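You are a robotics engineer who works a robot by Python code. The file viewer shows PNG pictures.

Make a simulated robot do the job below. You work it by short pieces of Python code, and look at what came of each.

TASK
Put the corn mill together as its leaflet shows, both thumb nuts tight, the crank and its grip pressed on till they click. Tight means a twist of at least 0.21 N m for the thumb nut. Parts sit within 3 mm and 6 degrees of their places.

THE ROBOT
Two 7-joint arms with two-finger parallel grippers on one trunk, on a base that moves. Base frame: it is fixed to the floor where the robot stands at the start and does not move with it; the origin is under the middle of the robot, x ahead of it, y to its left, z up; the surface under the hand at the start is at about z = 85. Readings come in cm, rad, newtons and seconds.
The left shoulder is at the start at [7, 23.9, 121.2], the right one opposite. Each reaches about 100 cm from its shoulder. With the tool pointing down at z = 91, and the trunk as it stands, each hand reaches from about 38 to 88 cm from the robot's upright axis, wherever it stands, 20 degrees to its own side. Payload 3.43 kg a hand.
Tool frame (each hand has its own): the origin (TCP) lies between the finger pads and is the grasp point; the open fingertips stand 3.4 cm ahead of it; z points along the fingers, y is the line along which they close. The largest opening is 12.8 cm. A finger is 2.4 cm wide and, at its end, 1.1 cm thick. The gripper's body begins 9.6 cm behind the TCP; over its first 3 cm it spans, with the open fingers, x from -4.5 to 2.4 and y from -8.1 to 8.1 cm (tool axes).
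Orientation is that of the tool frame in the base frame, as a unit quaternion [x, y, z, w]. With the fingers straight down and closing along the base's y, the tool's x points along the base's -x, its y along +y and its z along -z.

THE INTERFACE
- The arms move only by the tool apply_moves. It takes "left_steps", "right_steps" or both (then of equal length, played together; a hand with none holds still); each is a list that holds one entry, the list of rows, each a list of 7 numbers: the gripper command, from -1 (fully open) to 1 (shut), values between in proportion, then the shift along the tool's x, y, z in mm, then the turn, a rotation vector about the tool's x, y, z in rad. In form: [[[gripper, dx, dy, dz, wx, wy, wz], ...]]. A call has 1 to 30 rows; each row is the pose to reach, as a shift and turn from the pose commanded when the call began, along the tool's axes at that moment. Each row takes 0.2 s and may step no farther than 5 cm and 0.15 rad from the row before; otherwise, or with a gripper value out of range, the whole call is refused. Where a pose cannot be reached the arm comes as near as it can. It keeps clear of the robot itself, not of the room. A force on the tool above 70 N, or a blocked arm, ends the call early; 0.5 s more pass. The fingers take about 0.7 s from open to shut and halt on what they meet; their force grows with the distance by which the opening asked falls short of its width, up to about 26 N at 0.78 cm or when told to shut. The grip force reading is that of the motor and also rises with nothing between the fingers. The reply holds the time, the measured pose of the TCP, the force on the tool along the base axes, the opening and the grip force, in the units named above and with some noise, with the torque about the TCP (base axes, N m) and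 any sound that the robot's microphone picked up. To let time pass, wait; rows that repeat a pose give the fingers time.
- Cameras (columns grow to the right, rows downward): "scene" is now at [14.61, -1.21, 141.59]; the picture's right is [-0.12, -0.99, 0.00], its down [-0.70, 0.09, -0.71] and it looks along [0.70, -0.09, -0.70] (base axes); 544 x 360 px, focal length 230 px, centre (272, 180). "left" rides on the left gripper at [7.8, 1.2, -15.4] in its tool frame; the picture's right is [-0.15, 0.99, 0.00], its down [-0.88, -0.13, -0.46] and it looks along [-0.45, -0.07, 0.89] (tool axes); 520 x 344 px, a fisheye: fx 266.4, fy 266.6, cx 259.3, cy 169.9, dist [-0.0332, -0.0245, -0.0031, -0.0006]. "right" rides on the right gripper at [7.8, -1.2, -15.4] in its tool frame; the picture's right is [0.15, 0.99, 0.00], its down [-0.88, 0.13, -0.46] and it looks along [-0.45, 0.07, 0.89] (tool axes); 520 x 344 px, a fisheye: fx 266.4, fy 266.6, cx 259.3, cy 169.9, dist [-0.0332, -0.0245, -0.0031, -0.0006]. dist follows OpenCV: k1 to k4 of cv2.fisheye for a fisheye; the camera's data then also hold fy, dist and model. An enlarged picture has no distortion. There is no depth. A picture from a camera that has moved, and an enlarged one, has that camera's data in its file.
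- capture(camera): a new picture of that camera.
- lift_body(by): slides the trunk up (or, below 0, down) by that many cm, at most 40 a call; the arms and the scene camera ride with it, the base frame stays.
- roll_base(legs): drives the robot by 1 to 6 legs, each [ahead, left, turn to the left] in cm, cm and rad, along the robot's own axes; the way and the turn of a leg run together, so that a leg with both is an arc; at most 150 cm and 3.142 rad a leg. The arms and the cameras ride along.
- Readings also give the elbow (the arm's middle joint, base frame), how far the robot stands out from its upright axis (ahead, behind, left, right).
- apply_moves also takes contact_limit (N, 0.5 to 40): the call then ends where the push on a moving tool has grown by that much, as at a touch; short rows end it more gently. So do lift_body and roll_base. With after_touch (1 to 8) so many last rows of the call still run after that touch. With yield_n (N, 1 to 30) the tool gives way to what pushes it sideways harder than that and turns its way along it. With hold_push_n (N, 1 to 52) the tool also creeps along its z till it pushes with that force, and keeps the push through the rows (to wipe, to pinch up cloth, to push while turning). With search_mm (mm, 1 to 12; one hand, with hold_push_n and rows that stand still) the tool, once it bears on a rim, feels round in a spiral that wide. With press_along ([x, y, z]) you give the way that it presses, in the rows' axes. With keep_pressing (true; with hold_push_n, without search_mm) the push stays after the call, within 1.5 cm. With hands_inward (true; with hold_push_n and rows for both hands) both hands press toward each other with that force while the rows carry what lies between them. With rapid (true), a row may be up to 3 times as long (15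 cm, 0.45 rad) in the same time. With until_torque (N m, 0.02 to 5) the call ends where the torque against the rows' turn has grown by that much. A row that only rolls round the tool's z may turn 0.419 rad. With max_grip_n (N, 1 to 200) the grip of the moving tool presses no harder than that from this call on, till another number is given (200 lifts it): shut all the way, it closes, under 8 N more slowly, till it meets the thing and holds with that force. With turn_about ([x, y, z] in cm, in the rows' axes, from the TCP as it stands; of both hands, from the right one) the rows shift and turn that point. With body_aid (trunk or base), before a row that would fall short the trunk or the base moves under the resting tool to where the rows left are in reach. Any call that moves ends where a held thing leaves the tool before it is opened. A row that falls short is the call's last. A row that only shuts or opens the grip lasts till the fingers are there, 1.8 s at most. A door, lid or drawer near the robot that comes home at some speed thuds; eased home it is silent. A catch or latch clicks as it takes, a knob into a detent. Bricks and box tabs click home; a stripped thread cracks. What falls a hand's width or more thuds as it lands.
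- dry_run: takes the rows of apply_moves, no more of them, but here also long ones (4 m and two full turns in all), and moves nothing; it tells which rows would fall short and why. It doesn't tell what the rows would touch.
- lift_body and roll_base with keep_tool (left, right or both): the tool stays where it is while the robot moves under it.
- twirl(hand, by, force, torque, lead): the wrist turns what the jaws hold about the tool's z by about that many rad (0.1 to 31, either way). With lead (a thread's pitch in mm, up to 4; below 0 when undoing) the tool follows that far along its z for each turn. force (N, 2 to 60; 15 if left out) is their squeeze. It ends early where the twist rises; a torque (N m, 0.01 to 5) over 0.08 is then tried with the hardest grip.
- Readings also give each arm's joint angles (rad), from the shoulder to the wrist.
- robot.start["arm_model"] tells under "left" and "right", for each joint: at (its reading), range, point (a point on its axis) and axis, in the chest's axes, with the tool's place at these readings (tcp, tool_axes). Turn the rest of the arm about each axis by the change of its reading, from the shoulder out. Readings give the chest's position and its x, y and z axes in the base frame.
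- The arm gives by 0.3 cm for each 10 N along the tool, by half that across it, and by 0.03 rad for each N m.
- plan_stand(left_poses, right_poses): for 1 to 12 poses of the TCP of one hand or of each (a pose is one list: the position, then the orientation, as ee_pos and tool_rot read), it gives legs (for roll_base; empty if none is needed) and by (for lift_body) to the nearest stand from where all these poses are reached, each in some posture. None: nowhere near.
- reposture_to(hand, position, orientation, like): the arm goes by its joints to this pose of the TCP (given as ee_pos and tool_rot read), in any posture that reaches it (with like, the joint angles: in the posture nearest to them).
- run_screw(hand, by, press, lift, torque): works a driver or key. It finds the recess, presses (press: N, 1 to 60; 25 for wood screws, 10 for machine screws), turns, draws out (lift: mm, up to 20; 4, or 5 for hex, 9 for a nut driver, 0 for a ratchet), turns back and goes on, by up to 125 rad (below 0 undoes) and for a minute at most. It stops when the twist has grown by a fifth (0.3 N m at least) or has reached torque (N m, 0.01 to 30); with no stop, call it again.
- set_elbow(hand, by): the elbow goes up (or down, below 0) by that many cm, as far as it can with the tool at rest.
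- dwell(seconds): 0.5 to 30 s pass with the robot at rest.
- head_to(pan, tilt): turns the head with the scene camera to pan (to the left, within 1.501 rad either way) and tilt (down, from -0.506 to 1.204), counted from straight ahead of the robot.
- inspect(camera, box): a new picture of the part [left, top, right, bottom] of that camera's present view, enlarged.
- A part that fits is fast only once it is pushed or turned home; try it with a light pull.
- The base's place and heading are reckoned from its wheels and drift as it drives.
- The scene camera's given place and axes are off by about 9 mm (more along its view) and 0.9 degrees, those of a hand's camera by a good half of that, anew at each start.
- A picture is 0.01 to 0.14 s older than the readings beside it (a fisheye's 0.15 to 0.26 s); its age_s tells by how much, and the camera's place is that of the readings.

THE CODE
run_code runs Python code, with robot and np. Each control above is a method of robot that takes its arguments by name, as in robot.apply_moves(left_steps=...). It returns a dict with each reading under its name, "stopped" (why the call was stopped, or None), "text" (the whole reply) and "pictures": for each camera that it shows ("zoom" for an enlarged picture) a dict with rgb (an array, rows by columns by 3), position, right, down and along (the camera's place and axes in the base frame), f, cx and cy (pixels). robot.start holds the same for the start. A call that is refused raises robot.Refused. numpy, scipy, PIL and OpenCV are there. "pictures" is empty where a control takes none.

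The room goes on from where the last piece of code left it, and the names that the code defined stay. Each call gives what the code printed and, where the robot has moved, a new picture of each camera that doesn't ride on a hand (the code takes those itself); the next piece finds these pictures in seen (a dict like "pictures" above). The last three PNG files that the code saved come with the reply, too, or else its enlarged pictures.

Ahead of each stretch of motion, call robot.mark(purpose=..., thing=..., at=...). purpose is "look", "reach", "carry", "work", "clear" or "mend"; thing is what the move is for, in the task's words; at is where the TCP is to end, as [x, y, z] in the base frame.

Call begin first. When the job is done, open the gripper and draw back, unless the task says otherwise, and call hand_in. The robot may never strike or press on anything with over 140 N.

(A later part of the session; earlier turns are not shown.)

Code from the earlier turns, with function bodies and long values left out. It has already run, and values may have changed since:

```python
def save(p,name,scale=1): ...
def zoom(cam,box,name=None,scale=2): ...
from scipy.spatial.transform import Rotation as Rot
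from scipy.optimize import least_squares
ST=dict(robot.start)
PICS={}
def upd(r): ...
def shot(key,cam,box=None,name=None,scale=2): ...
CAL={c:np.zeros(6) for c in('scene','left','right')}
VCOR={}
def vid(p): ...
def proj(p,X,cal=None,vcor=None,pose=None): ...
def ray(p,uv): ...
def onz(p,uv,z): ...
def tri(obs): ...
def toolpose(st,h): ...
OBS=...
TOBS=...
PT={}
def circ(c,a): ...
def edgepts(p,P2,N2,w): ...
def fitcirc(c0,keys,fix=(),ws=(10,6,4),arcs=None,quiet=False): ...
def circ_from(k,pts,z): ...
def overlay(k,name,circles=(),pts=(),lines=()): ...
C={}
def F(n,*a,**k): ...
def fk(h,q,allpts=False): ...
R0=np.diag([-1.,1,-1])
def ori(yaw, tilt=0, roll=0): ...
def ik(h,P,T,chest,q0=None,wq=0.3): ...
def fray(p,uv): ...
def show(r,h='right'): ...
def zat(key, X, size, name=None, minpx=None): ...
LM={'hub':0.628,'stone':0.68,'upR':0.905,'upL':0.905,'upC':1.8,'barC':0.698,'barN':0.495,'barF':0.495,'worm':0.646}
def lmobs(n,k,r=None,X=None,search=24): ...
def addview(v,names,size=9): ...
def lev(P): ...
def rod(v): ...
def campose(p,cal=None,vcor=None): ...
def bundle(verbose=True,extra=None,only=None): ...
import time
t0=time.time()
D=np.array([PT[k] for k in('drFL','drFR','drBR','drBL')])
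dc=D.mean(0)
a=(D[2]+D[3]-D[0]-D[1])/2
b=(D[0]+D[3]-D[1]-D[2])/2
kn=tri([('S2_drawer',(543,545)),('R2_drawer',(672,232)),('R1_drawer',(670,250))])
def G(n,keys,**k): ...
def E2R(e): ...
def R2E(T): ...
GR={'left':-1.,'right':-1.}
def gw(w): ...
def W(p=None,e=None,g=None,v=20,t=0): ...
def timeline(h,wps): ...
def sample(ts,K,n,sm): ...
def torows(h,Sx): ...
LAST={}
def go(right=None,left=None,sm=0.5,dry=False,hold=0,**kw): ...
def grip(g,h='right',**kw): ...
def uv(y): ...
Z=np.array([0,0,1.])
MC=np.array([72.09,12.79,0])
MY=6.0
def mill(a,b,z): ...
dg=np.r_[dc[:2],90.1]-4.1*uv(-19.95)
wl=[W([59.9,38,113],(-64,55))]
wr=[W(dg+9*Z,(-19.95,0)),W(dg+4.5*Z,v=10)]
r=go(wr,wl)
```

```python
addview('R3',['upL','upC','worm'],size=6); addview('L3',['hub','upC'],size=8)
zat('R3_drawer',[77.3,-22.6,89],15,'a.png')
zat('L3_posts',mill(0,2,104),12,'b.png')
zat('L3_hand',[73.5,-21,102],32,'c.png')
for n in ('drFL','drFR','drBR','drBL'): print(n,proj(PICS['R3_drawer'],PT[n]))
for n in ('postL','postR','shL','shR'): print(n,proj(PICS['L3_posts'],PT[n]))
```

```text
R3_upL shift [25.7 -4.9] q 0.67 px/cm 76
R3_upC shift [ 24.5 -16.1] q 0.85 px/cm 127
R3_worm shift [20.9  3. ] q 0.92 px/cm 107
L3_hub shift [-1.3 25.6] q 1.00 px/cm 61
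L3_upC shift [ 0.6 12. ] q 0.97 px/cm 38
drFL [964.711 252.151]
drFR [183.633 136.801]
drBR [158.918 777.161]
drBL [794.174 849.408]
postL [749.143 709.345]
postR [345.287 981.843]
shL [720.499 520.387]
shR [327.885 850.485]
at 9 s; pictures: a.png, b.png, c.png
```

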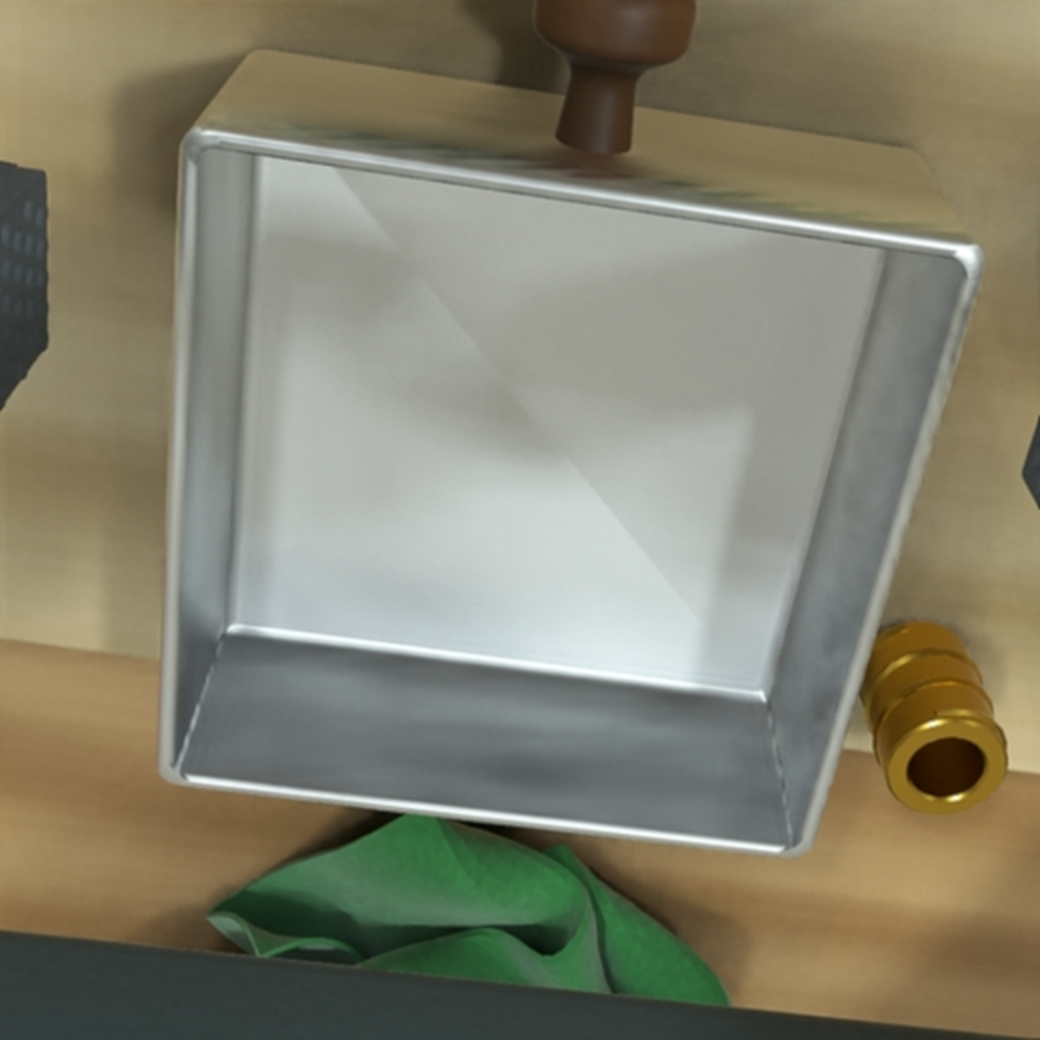

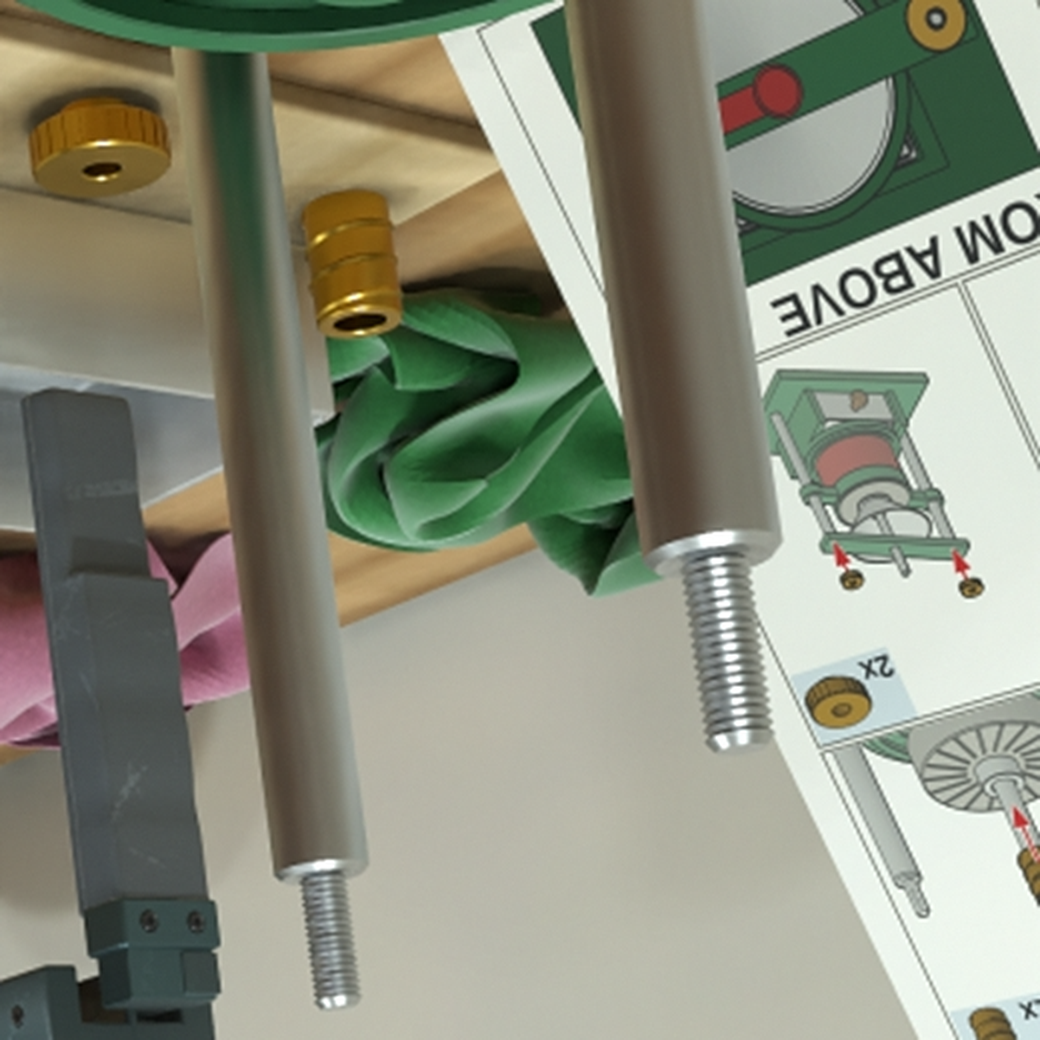

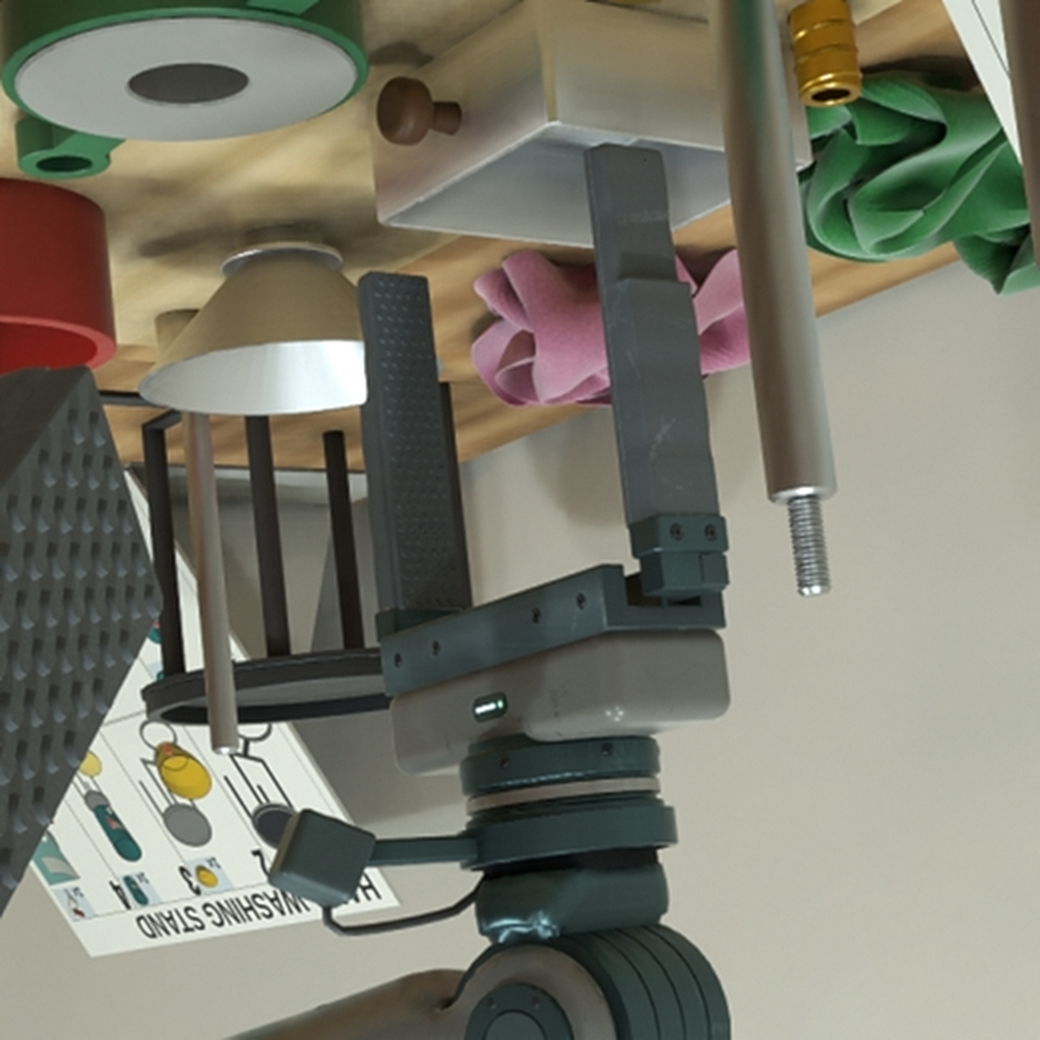

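```python
for k in ('L0_base','L1_full','L2_full','L3_full','L3_posts','R0_up','R1_full','R2_full','R3_full','R3_drawer'):
    p=PICS[k]; t,Rm=toolpose(p['st'],p['cam']); campose(p); print(k,p['position'],Rm.T@(p['position']-t),np.degrees(Rot.from_matrix(Rm.T@p['_R']).as_rotvec()))
addview('S3',['hub','stone','upR','upL','upC','barC','barN','barF','worm'])
print(PICS['S2_full']['position'],PICS['S3_full']['position'])
OBS['postL']+=[('L3_posts',(740,743)),('S2_mill',(210,214)),('R2_mill',(1014,756))]; OBS['postR']+=[('L3_posts',(338,1005)),('S2_mill',(789,116))]
OBS['shL']+=[('L3_posts',(713,554))]; OBS['shR']+=[('L3_posts',(321,873))]
OBS['nutL']+=[('L3_posts',(102,169))]; OBS['worm']+=[('L3_posts',(359,321))]
OBS['drFL']+=[('R3_drawer',(981,247))]; OBS['drFR']+=[('R3_drawer',(188,131))]; OBS['drBR']+=[('R3_drawer',(163,779))]; OBS['drBL']+=[('R3_drawer',(806,856))]
OBS['shaftT']=[('S1_shaft',(662,127)),('S2_shaft',(740,130)),('L0_shaft',(203,635)),('L3_hand',(227,752))]
bundle(extra=lev,only=list(LM)+['postL','postR','drFL','drFR','shaftT','plFL'])
save(PICS['L3_hub'],'a.png',1)
```

```text
L0_base [ 48.5   13.7  130.82] [  7.951   1.14  -15.274] [-20.108 -23.246  96.401]
L1_full [ 48.61  13.73 144.73] [  7.711   1.18  -15.315] [-19.998 -23.21   96.388]
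L2_full [ 61.32  21.79 144.79] [  7.801   1.11  -15.314] [-20.088 -23.217  96.338]
L3_full [ 53.28  53.72 115.56] [  7.756   1.109 -15.245] [-20.087 -23.501  96.424]
L3_posts [ 53.28  53.72 115.56] [  7.756   1.109 -15.245] [-20.087 -23.501  96.424]
R0_up [ 38.99 -24.66 132.09] [  7.721  -1.19  -15.305] [-22.387 -19.293  79.799]
R1_full [ 38.95 -24.57 146.03] [  7.661  -1.15  -15.395] [-22.365 -19.279  80.008]
R2_full [ 51.75 -16.64 145.97] [  7.633  -1.274 -15.237] [-22.337 -19.41   79.996]
R3_full [ 65.76 -19.71 110.13] [  7.776  -1.266 -15.426] [-22.321 -19.374  80.148]
R3_drawer [ 65.76 -19.71 110.13] [  7.776  -1.266 -15.426] [-22.321 -19.374  80.148]
S3_hub shift [-4.1 -0.5] q 1.00 px/cm 36
S3_stone shift [-4.7 -1. ] q 0.90 px/cm 36
S3_upR shift [-3.9 -0.9] q 1.00 px/cm 33
S3_upL shift [-3.8 -0.7] q 1.00 px/cm 34
S3_upC shift [-3.8 -1. ] q 1.00 px/cm 34
S3_barC shift [-4.4 -1.7] q 1.00 px/cm 30
S3_barN shift [-4.9 -2. ] q 1.00 px/cm 32
S3_barF shift [-4.1 -1.6] q 0.92 px/cm 29
S3_worm shift [-3.9 -0.6] q 0.67 px/cm 30
[ 27.39   6.83 155.48] [ 27.3    7.03 155.49]
  res drFR L0_board [-3.868 -0.464]
cost 81.72753842732769 fg [1.148 6.5   3.256]
scene [ 0.742 -0.423  0.786] [-0.193 -0.175  0.145] sd [0.071 0.08  0.073] [0.057 0.063 0.046]
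left [-0.207  0.379 -0.679] [-0.057 -0.294  0.307] sd [0.034 0.05  0.077] [0.058 0.057 0.051]
right [ 0.099 -0.176  0.275] [-0.259  0.385  0.008] sd [0.034 0.048 0.069] [0.058 0.058 0.054]
ep [-0.113 -0.111 -0.003] [ 0.007 -0.001  0.021] sd [0.035 0.041 0.01 ] [0.012 0.011 0.034]
   L0 [0.004 0.009 0.035] [-0.016 -0.017  0.009]
   L1 [-0.012 -0.053 -0.142] [ 0.028  0.009 -0.026]
   L2 [-0.005  0.007  0.021] [-0.026  0.013 -0.027]
   L3 [-0.003  0.012 -0.018] [0.011 0.036 0.01 ]
   R0 [-0.011  0.007  0.023] [ 0.043 -0.014 -0.117]
   R1 [ 0.012 -0.011 -0.093] [-0.005 -0.016  0.085]
   R2 [-0.001  0.033  0.112] [-0.006  0.008  0.022]
   R3 [ 0.011 -0.01  -0.016] [-0.006  0.006  0.005]
   S0 [-0.003  0.026  0.005] [ 0.018 -0.003  0.039]
   S1 [0.006 0.012 0.006] [ 0.02  -0.015  0.029]
   S2 [-0.001 -0.018 -0.009] [-0.021  0.01  -0.034]
   S3 [-0.001 -0.022 -0.002] [-0.015  0.009 -0.033]
plFL [63.004 22.899 86.406] [0.069 0.058 0.094]
hub [71.98  12.833 94.735] [0.034 0.032 0.059]
postL [ 71.029  21.777 108.552] [0.035 0.04  0.064]
stone [ 48.918 -22.745  89.314] [0.043 0.039 0.069]
upC [ 63.333 -18.37   88.037] [0.039 0.034 0.067]
upR [ 60.222 -26.836  87.699] [0.044 0.039 0.07 ]
upL [66.436 -9.922 87.712] [0.038 0.032 0.068]
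barN [ 41.815 -44.547  86.938] [0.057 0.06  0.084]
barC [ 50.417 -47.187  86.943] [0.057 0.06  0.083]
barF [ 59.021 -49.832  86.946] [0.061 0.064 0.085]
drFL [ 73.924 -15.649  90.295] [0.049 0.037 0.081]
drFR [ 70.333 -25.544  90.297] [0.048 0.042 0.081]
worm [ 83.901 -16.641  88.875] [0.048 0.037 0.073]
postR [ 72.904   3.885 108.562] [0.04  0.038 0.069]
shaftT [ 67.148 -52.162 105.418] [0.083 0.095 0.096]
at 9 s; pictures: a.png
```

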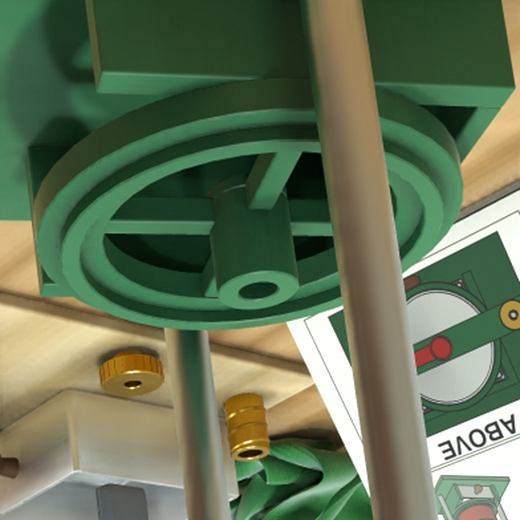

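```python
HE={}
for h,ks in (('left',('L0_base','L1_full','L2_full','L3_full')),('right',('R0_up','R1_full','R2_full','R3_full'))):
    tt=[];rr=[]
    for k in ks:
        p=PICS[k]; t,Rm=toolpose(p['st'],h); tt.append(Rm.T@(p['position']-t)); rr.append(Rm.T@p['_R'])
    HE[h]=(np.mean(tt,0),Rot.from_matrix(rr).mean().as_matrix())
def campose(p,cal=None,vcor=None):
    cal=CAL if cal is None else cal; vcor=VCOR if vcor is None else vcor
    if '_C' not in p:
        if p['cam']=='scene':
            U,_,Vt=np.linalg.svd(np.array([p['right'],p['down'],p['along']]).T); p['_M']=U@Vt; p['_C']=np.array(p['position'])
        else:
            t,Rm=toolpose(p['st'],p['cam']); p['_C']=t+Rm@HE[p['cam']][0]; p['_M']=Rm@HE[p['cam']][1]
    M=p['_M']; c=cal[p['cam']]
    Cc=p['_C']+M@c[:3]; M2=M@rod(c[3:])
    v=vcor.get(vid(p))
    if v is not None: Cc=Cc+v[:3]; M2=rod(v[3:])@M2
    if vid(p)[1:] in('0','1') and 'ep' in cal:
        e=cal['ep']; Re=rod(e[3:]); o=np.array([13,8,100.]); Cc=Re@(Cc-o)+o+e[:3]; M2=Re@M2
    return Cc,M2
def bundle(verbose=True,extra=None,only=None):
    names=[n for n in OBS if len(OBS[n])>1]; cams=['scene','left','right','ep']
    views=sorted({vid(PICS[k]) for n in names for k,_ in OBS[n]}|{vid(PICS[t[0]]) for t in TOBS})
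    x0=np.concatenate([CAL[c] for c in cams]+[[1.146,6.49,3.4]]+[VCOR.get(v,np.zeros(6)) for v in views]+[PT[n] if n in PT else tri(OBS[n]) for n in names])
    nv=len(views); B=27
    def unpack(x):
        cal={c:x[6*i:6*i+6] for i,c in enumerate(cams)}; fg=x[24:27]
        vc={v:x[B+6*i:B+6+6*i] for i,v in enumerate(views)}
        P=x[B+6*nv:].reshape(-1,3); return cal,fg,vc,dict(zip(names,P))
    def res(x,show=False):
        cal,fg,vc,P=unpack(x); out=[]; poses={}
        def ps(k):
            v=k.split('_')[0]
            if v not in poses: poses[v]=campose(PICS[k],cal,vc)
            return poses[v]
        for n in names:
            for k,uv_ in OBS[n]:
                e=proj(PICS[k],P[n],pose=ps(k))-uv_; out+=list(e/(1.8 if isinstance(uv_[0],int) else 0.7))
                if show and np.hypot(*e)>(3.5 if isinstance(uv_[0],int) else 1.6): print('  res',n,k,e)
        c2={c:cal[c] for c in cams[:3]}
        for k,h,(sx,sy),uv_ in TOBS:
            t,Rm=toolpose(PICS[k]['st'],h); X=t+Rm@np.array([sx*fg[0],sy*fg[1],fg[2]])
            own=PICS[k]['cam']==h
            e=proj(PICS[k],X,c2,{} if own else vc)-uv_; out+=list(e/(2 if own else 4))
            if show and np.hypot(*e)>3: print('  fing',k,sx,sy,e)
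        for c in cams[:3]:
            s=(0.6,0.01) if c=='scene' else (0.33,0.0055)
            out+=list(cal[c][:3]/s[0])+list(cal[c][3:]/s[1])
        out+=list(cal['ep']/[1,1,.01,.0002,.0002,.02])
        for v in views: out+=list(vc[v][:3]/(0.06 if v[0]=='S' else 0.04))+list(vc[v][3:]/(0.0015 if v[0]=='S' else 0.001))
        out+=[(fg[0]-1.0)/0.3,(fg[1]-6.45)/0.08,(fg[2]-3.4)/0.08]
        if extra: out+=list(extra(P))
        return np.array(out)
    s=least_squares(res,x0,loss='soft_l1',f_scale=2,x_scale='jac',ftol=1e-5)
    cal,fg,vc,P=unpack(s.x); CAL.update(cal); VCOR.update(vc); PT.update(P)
    cov=np.linalg.pinv(s.jac.T@s.jac); sd=np.sqrt(np.diag(cov))
    if verbose:
        res(s.x,True); print('cost',s.cost,'fg',fg)
        for i,c in enumerate(cams): print(c,cal[c][:3],np.degrees(cal[c][3:]),'sd',sd[6*i:6*i+3],np.degrees(sd[6*i+3:6*i+6]))
        for v in views: print('  ',v,vc[v][:3],np.degrees(vc[v][3:]))
        for i,n in enumerate(names):
            if only is None or n in only: print(n,P[n],sd[B+6*nv+3*i:B+3+6*nv+3*i])
TOBS+=[('L3_hand','right',(1,-1),(370,272)),('L3_hand','right',(-1,-1),(427,277))]
bundle(extra=lev,only=list(LM)+['postL','postR','drFL','drFR','shaftT','plFL','wLFib','shL'])
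```

```text
res drFR L0_board [-3.708 -0.508]
cost 64.61525373715541 fg [1.149 6.506 3.339]
scene [ 0.706 -0.281  0.821] [-0.139 -0.176  0.107] sd [0.077 0.083 0.08 ] [0.072 0.074 0.057]
left [-0.201  0.185 -0.64 ] [-0.161 -0.26   0.28 ] sd [0.03  0.042 0.076] [0.065 0.061 0.051]
right [ 0.154 -0.275  0.373] [-0.342  0.356 -0.054] sd [0.032 0.043 0.071] [0.069 0.068 0.053]
ep [-0.153 -0.105 -0.007] [0.009 0.005 0.079] sd [0.044 0.048 0.011] [0.012 0.011 0.041]
   L0 [-0.011  0.008  0.017] [ 0.016  0.015 -0.01 ]
   L1 [ 0.026 -0.04  -0.106] [ 0.046 -0.024 -0.023]
   L2 [0.019 0.052 0.042] [-0.002  0.005  0.05 ]
   L3 [-0.041  0.    -0.002] [-0.023  0.015 -0.091]
   R0 [-0.011 -0.001 -0.004] [ 0.033 -0.006  0.011]
   R1 [ 0.011  0.005 -0.055] [ 0.036 -0.014  0.056]
   R2 [0.055 0.009 0.037] [-0.076 -0.03   0.019]
   R3 [-0.014 -0.04   0.048] [-0.013  0.006 -0.102]
   S0 [ 0.018  0.02  -0.004] [0.008 0.    0.004]
   S1 [0.01 0.01 0.01] [ 0.013 -0.018 -0.003]
   S2 [-0.015 -0.011 -0.013] [-0.015  0.006 -0.001]
   S3 [-0.006 -0.026  0.004] [-0.001  0.014  0.001]
plFL [63.017 22.985 86.203] [0.073 0.062 0.094]
hub [71.998 12.916 94.566] [0.038 0.038 0.058]
wLFib [65.656 17.947 86.448] [0.114 0.065 0.165]
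postL [ 71.025  21.888 108.378] [0.039 0.045 0.061]
shL [ 71.029  21.882 106.153] [0.04  0.045 0.061]
stone [ 48.953 -22.741  89.127] [0.045 0.041 0.069]
upC [ 63.392 -18.351  87.853] [0.041 0.038 0.067]
upR [ 60.281 -26.83   87.519] [0.045 0.043 0.069]
upL [66.485 -9.883 87.53 ] [0.041 0.037 0.067]
barN [ 41.867 -44.588  86.742] [0.059 0.061 0.084]
barC [ 50.489 -47.229  86.75 ] [0.058 0.063 0.083]
barF [ 59.113 -49.88   86.754] [0.061 0.068 0.085]
drFL [ 73.988 -15.607  90.128] [0.049 0.043 0.081]
drFR [ 70.41  -25.523  90.128] [0.048 0.047 0.081]
worm [ 83.974 -16.587  88.728] [0.048 0.045 0.072]
postR [ 72.94    3.947 108.387] [0.041 0.041 0.067]
shaftT [ 67.239 -52.19  105.276] [0.081 0.099 0.096]
at 9 s; pictures: none, as the robot has not moved
```

```python
D=np.array([PT[k] for k in('drFL','drFR','drBR','drBL')]); dc=D.mean(0); a=(D[2]+D[3]-D[0]-D[1])/2; b=(D[0]+D[3]-D[1]-D[2])/2
dy=(np.degrees(np.arctan2(a[1],a[0]))+np.degrees(np.arctan2(b[1],b[0]))-90)/2
MC=np.r_[(PT['hub'][:2]*2+PT['shL'][:2]+PT['shR'][:2])/4,0]; d=PT['shL']-PT['shR']; MY=np.degrees(np.arctan2(d[1],d[0]))-90
dg=np.r_[dc[:2],90.3]-4.1*uv(dy); print(dc,dy,dg,MC,MY)
go([W(dg,(dy,0),v=8)],sm=0.3)
r=grip(1.0)
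Pg,Tg=toolpose(ST,'right'); HELD=dict(p=Tg.T@(np.r_[dc[:2],85.72]-Pg),R=Tg.T@Rot.from_euler('z',dy,degrees=True).as_matrix()); print(HELD)
if 10.2<r['right_gripper_width']<11:
    pre=mill(-17.8,0,Pg[2]+1.8)
    robot.mark(purpose='carry',thing='drawer',at=list(map(float,mill(-7.8,0,Pg[2]+0.55))))
    go([W(Pg+7*Z,v=12),W([57,-4,97.3],(-6,0)),W(mill(-18.3,-2.5,95.5),(MY,0)),W(pre,(MY,0),v=10)])
    shot('R4_full','right',None,'a.png'); zat('L4_dr',mill(-11,0,89),24,'b.png'); zat('S4_dr',mill(-10,0,89),24,'c.png')
```

```text
[ 77.248 -22.391  90.156] -19.735714353765122 [ 73.389 -21.007  90.3  ] [71.991 12.914  0.   ] 6.075098395281088
t 10.1 stopped: None
right [ 73.58 -21.01  90.37] yaw -20.04 tilt -0.13 side 0.09 F [-0.5, 0.1, -0.1] T [0.0, 0.0, 0.01] w 12.8 0.1 q [1.161, 0.794, -1.515, 1.637, -1.876, 1.353, -1.922]
{"right joints allow a turn about the tool's z of": [5.411, -1.047]}
t 11.0 stopped: None
right [ 73.56 -20.96  90.38] yaw -20.04 tilt -0.13 side 0.09 F [1.2, -1.0, 0.6] T [0.1, -0.01, -0.02] w 10.78 25.9 q [1.161, 0.794, -1.515, 1.637, -1.876, 1.353, -1.92]
{'left_mean force': [0.07, -0.07, -0.3], 'right_mean force': [0.04, 0.29, -0.12], "right joints allow a turn about the tool's z of": [5.411, -1.047]}
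{'p': array([-3.966, -0.088,  4.651]), 'R': array([[-1.   ,  0.005,  0.002],
       [ 0.005,  1.   ,  0.002],
       [-0.002,  0.002, -1.   ]])}
t 14.8 stopped: None
right [54.17 11.09 92.09] yaw 5.96 tilt 0.34 side -0.13 F [-0.2, -0.3, -1.4] T [-0.04, 0.04, 0.01] w 10.78 25.3 q [1.134, 0.234, -1.658, 2.007, -2.04, 1.585, -1.456]
{"right joints allow a turn about the tool's z of": [4.712, -1.745]}
at 15 s; pictures: scene, a.png, b.png, c.png
```

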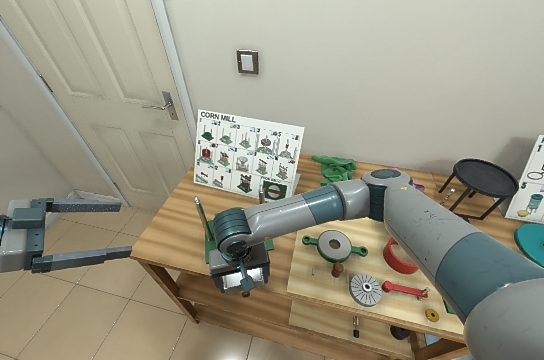

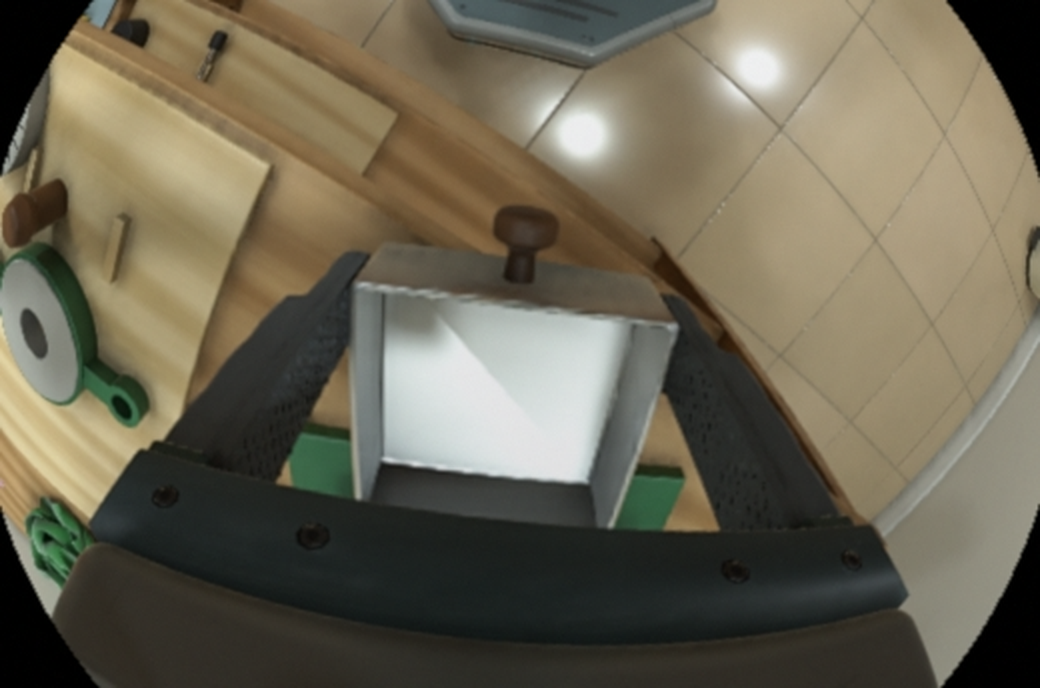

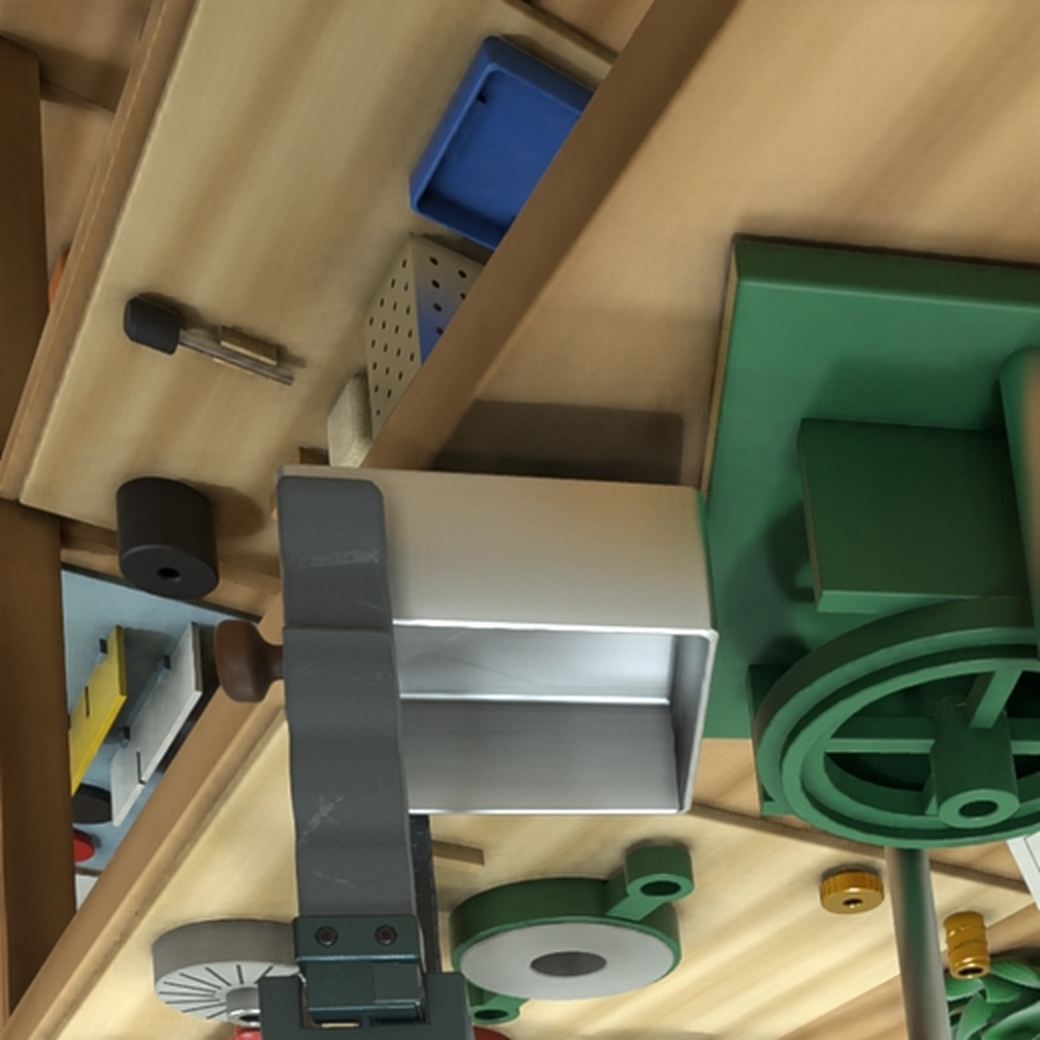

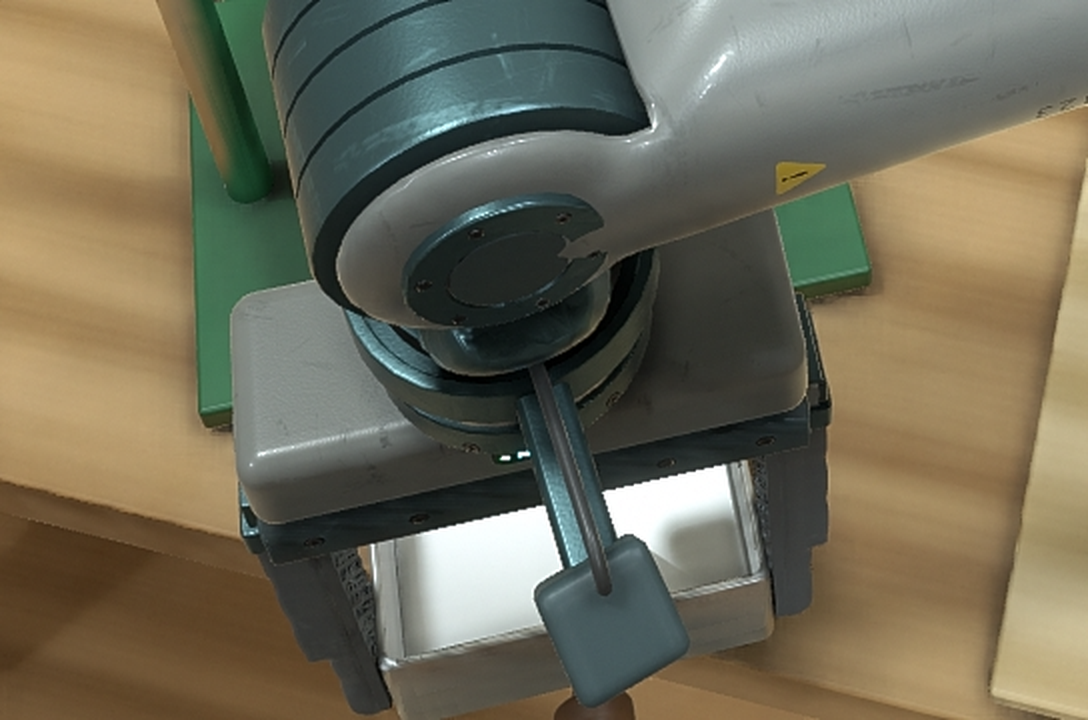

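```python
def boxlines(P,R_,hx,hy,h):
    c=[P+R_@np.array([sx*hx,sy*hy,z]) for z in(0,h) for sx,sy in((1,1),(1,-1),(-1,-1),(-1,1))]
    return [[c[0],c[1],c[2],c[3],c[0]],[c[4],c[5],c[6],c[7],c[4]]]+[[c[i],c[i+4]] for i in range(4)]
P,T=toolpose(ST,'right'); Pd=P+T@HELD['p']; Rd=T@HELD['R']; print(Pd,(Pd-MC)@uv(MY),(Pd-MC)@uv(MY+90))
overlay('L4_dr','a.png',lines=boxlines(Pd,Rd,5.4,5.38,4.42),pts=[PT[k] for k in('hub','plFL','wLFo','wLFi','upL','upC','nutL','worm')])
zat('R4_dr',Pd+3*Z,15); overlay('R4_dr','b.png',lines=boxlines(Pd,Rd,5.4,5.38,4.42),pts=[PT[k] for k in('plFL','plFR')])
def onplane(k,u,P0,n):
    Cc,d=ray(k,u); return Cc+d*((P0-Cc)@n)/(d@n)
n=uv(MY+90)
print('wall side',[onplane('L4_dr',u,PT['wLFo'],n) for u in[(801,420),(1003,430),(820,591)]])
print('plate side',[onplane('L4_dr',u,PT['plFL'],n) for u in[(735,240),(738,280)]])
print('drawer side',[onplane('L4_dr',u,Pd+5.38*n,n) for u in[(400,470),(690,486),(400,619),(705,629)]])
print(ST['left_ee_pos'],ST['left_tool_rot'])
```

```text
[58.152 11.406 87.463] -13.920650260670831 -0.035166020303433666
wall side [array([65.557, 18.836, 86.606]), array([71.342, 19.452, 86.466]), array([65.51 , 18.831, 91.687])]
plate side [array([62.938, 22.977, 85.368]), array([62.897, 22.973, 86.462])]
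drawer side [array([55.204, 16.503, 87.915]), array([62.669, 17.297, 87.89 ]), array([54.915, 16.472, 92.139]), array([62.652, 17.295, 92.139])]
[59.72, 38.08, 113.24] [0.469, 0.753, -0.244, 0.392]
at 15 s; pictures: a.png, b.png
```

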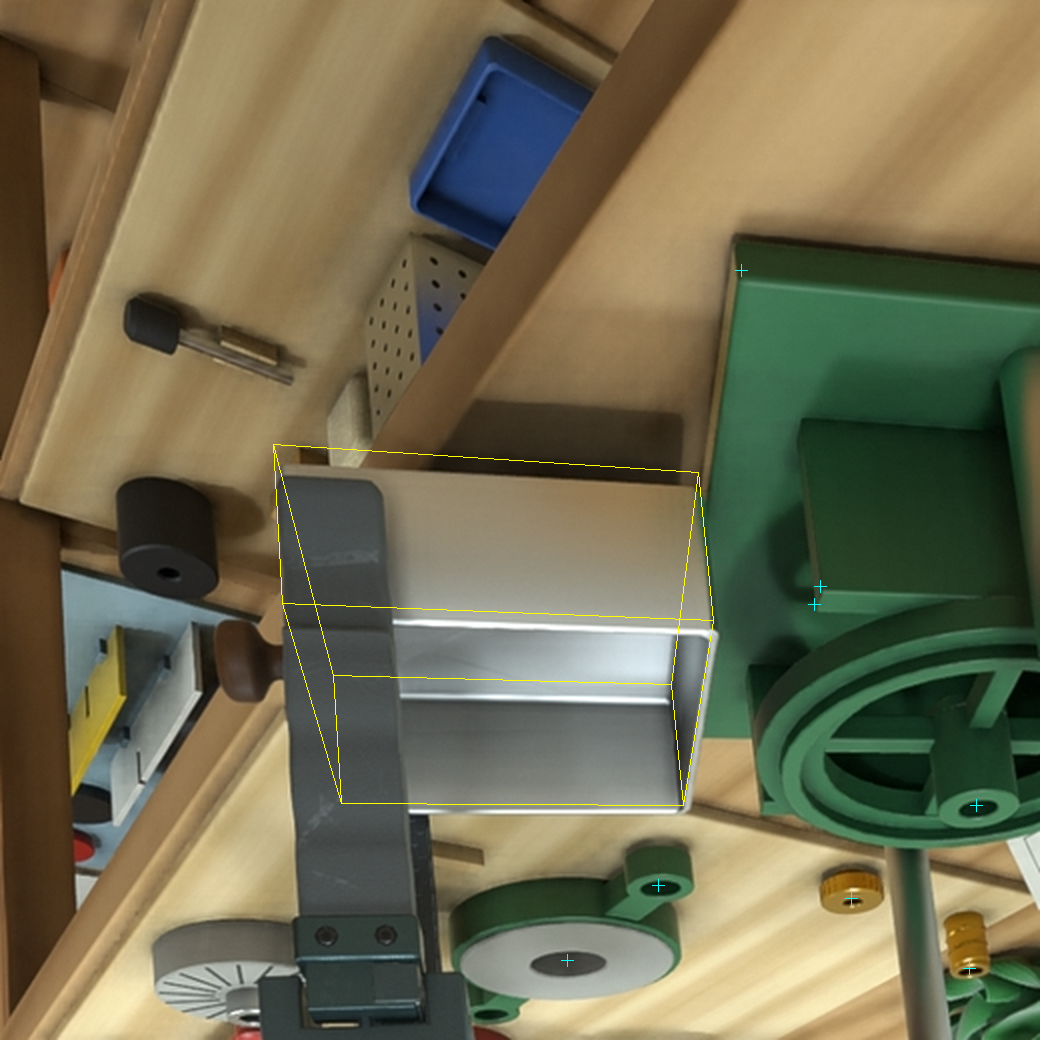

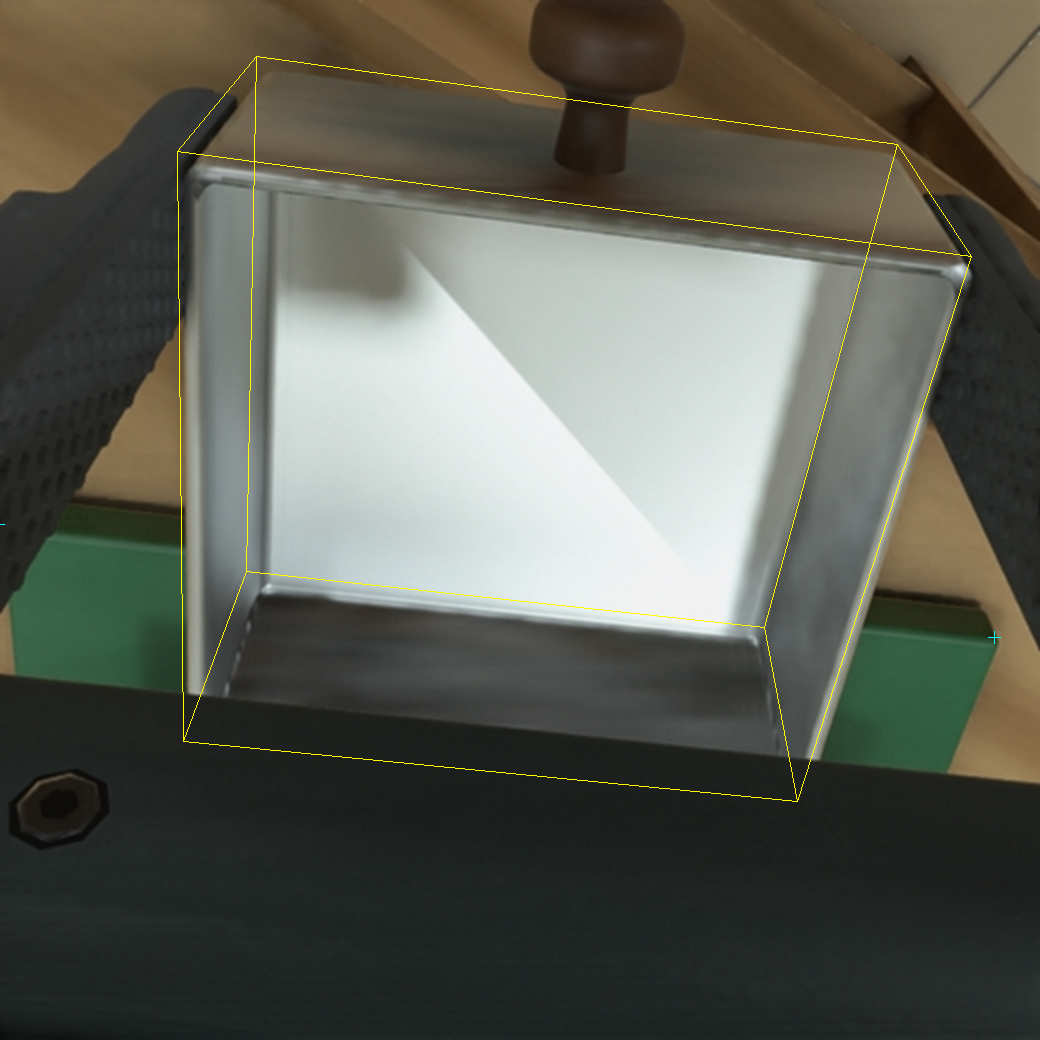

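```python
def inmill(P): return np.array([(P-MC)@uv(MY),(P-MC)@uv(MY+90),P[2]])
zz=P[2]-1.08
r=go([W(mill(-17.2,0.08,zz),(MY-0.1,0.3),v=2.5),W(mill(-7.75,0.08,zz-0.08),v=2.5)],sm=0.3,contact_limit=5)
print(inmill(np.array(ST['right_ee_pos'])))
shot('R5_full','right',None,'a.png'); zat('L5_dr',mill(-6,0,89),20,'b.png');
```

```text
t 19.1 stopped: stopped in row 19 (right hand): the force on the tool changed by as much as was asked; the commanded pose now lies on the row's line, as far along as the tool got
right [61.46 11.88 90.96] yaw 6.07 tilt 0.12 side 0.11 F [-0.1, 0.5, -0.8] T [0.0, 0.05, 0.03] w 10.78 25.7 q [1.166, 0.22, -1.639, 1.789, -1.995, 1.506, -1.649]
{"right joints allow a turn about the tool's z of": [5.061, -1.396], 'stopped in row 19 (right hand)': "the force on the tool changed by as much as was asked; the commanded pose now lies on the row's line, as far along as the tool got"}
[-10.581   0.086  90.96 ]
at 19 s; pictures: scene, a.png, b.png
```

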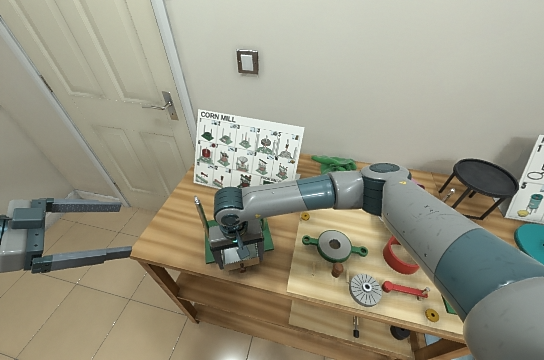

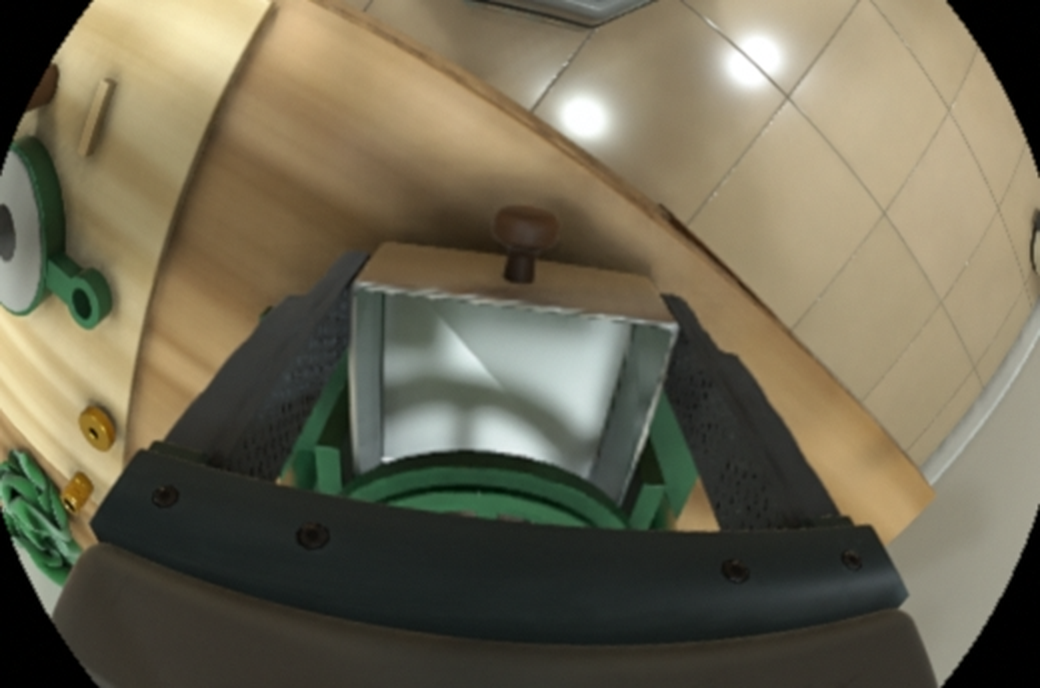

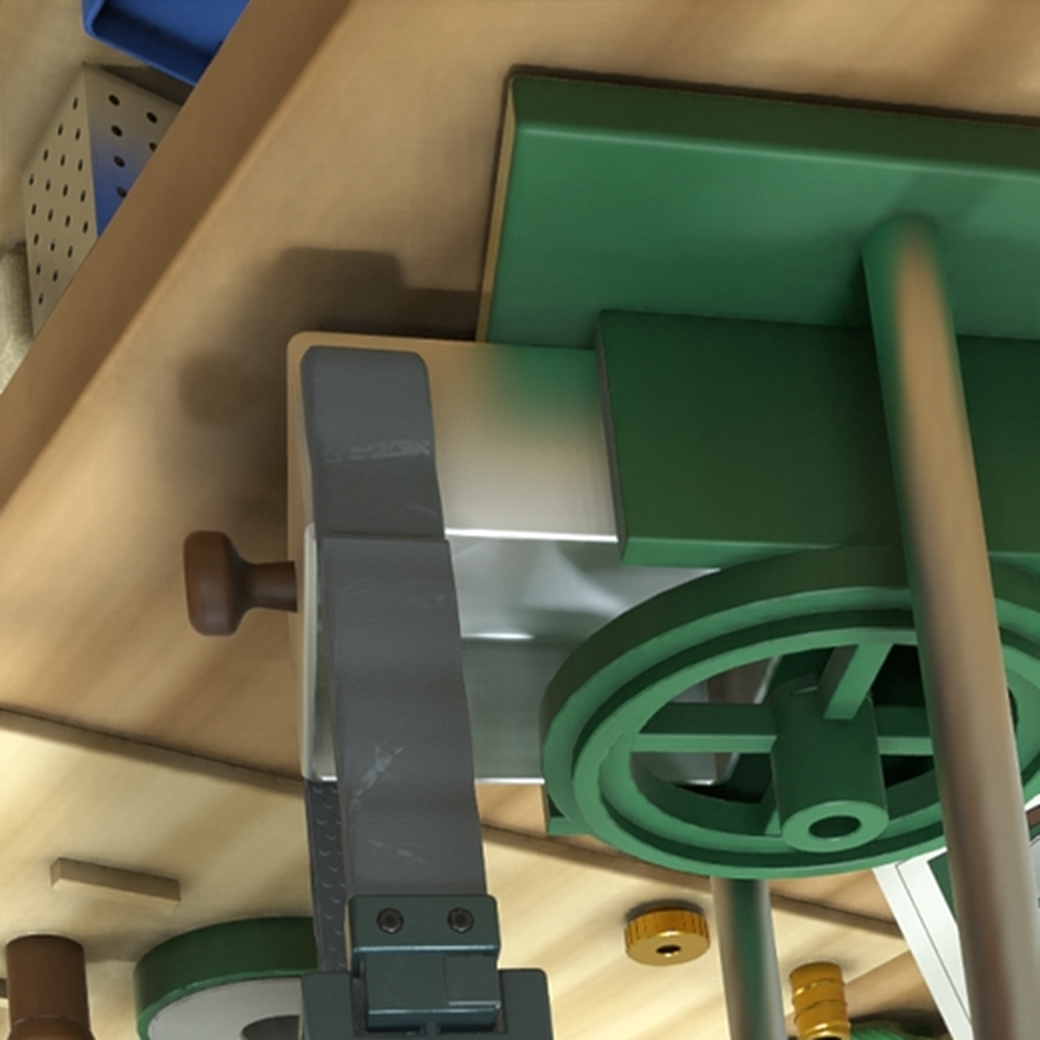

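```python
def rel(d=(0,0,0),v=2.0,h='right',rot=None,g=None,hold=0,**kw):
    # straight shift d (cm, base axes) from the commanded pose
    P,T=toolpose(ST,h); d=np.array(d,float); rv=np.zeros(3) if rot is None else T.T@np.radians(rot)
    n=max(1,int(np.ceil(max(np.linalg.norm(d)/v/0.2,np.linalg.norm(rv)/0.13)-1e-6)))
    if g is not None: GR[h]=g
    rows=[[GR[h],*map(float,T.T@d*10*i/n),*map(float,rv*i/n)] for i in range(1,n+1)]
    r=upd(robot.apply_moves(**{h+'_steps':[rows+[rows[-1]]*hold]},**kw)); show(r,h); print('   mill',inmill(np.array(ST[h+'_ee_pos']))); return r
def show(r,h='right'):
    print('t',r.get('time_s'),'stopped:',r['stopped'])
    for hh in ([h] if h!='both' else ['left','right']):
        P,T=toolpose(r,hh)
        print(hh,P,'ypr',R2E(T).round(2),'F',r[hh+'_contact_force'],'T',r[hh+'_torque'],'w',r[hh+'_gripper_width'],r[hh+'_gripper_force'],'q',np.round(r[hh+'_joint angles'],2))
    ex={k:v for k,v in r.items() if k not in robot.start and 'joints allow' not in k and 'stopped in' not in k and k!='left_mean force'}
    if ex: print(ex)
r=rel([0,0,-0.6],v=0.5,contact_limit=2.5)
zat('L6_dr',mill(-4,0,89),12,'b.png');
```

```text
t 20.2 stopped: stopped in row 3 (right hand): the force on the tool changed by as much as was asked; the commanded pose now lies on the row's line, as far along as the tool got
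right [61.45 11.88 90.96] ypr [6.07 0.12 0.11] F [0.2, 0.3, -1.1] T [0.01, 0.05, 0.01] w 10.78 25.8 q [ 1.17  0.22 -1.64  1.79 -2.    1.51 -1.65]
   mill [-10.591   0.087  90.96 ]
at 20 s; pictures: scene, b.png
```

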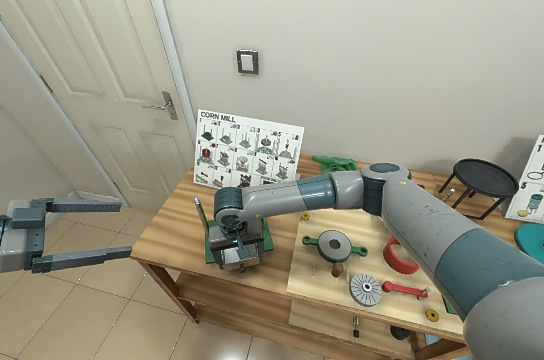

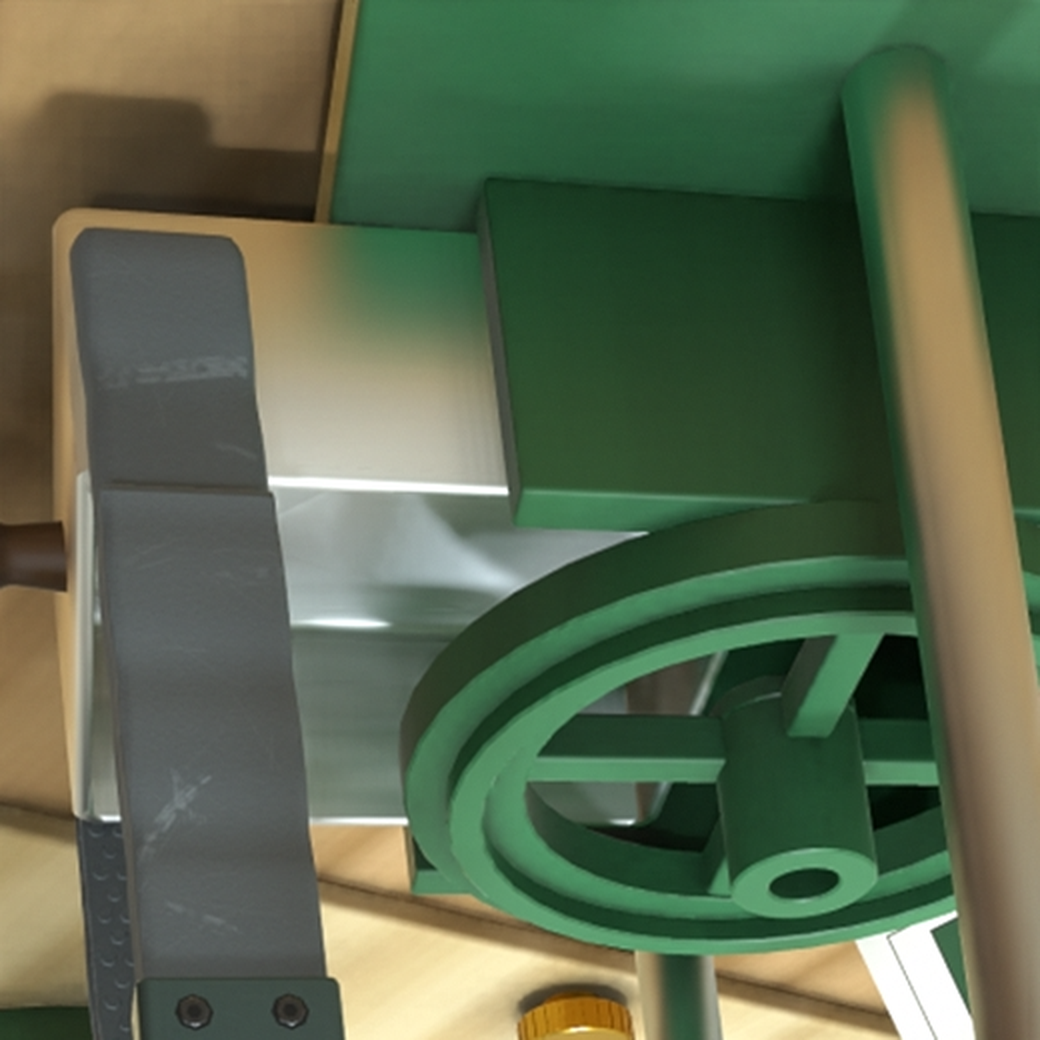

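```python
P,T=toolpose(ST,'right'); Pd=P+T@HELD['p']; Rd=T@HELD['R']
zat('L6_hub',mill(-1,0,91),6,'a.png',minpx=25)
overlay('L6_hub','b.png',lines=boxlines(Pd,Rd,5.4,5.38,4.42),circles=[[*MC[:2],z,1.3] for z in (94.57,91.4,90.9)])
zat('R6_dr',mill(-6,0,90),15,'c.png');
```

```text
at 20 s; pictures: a.png, b.png, c.png
```

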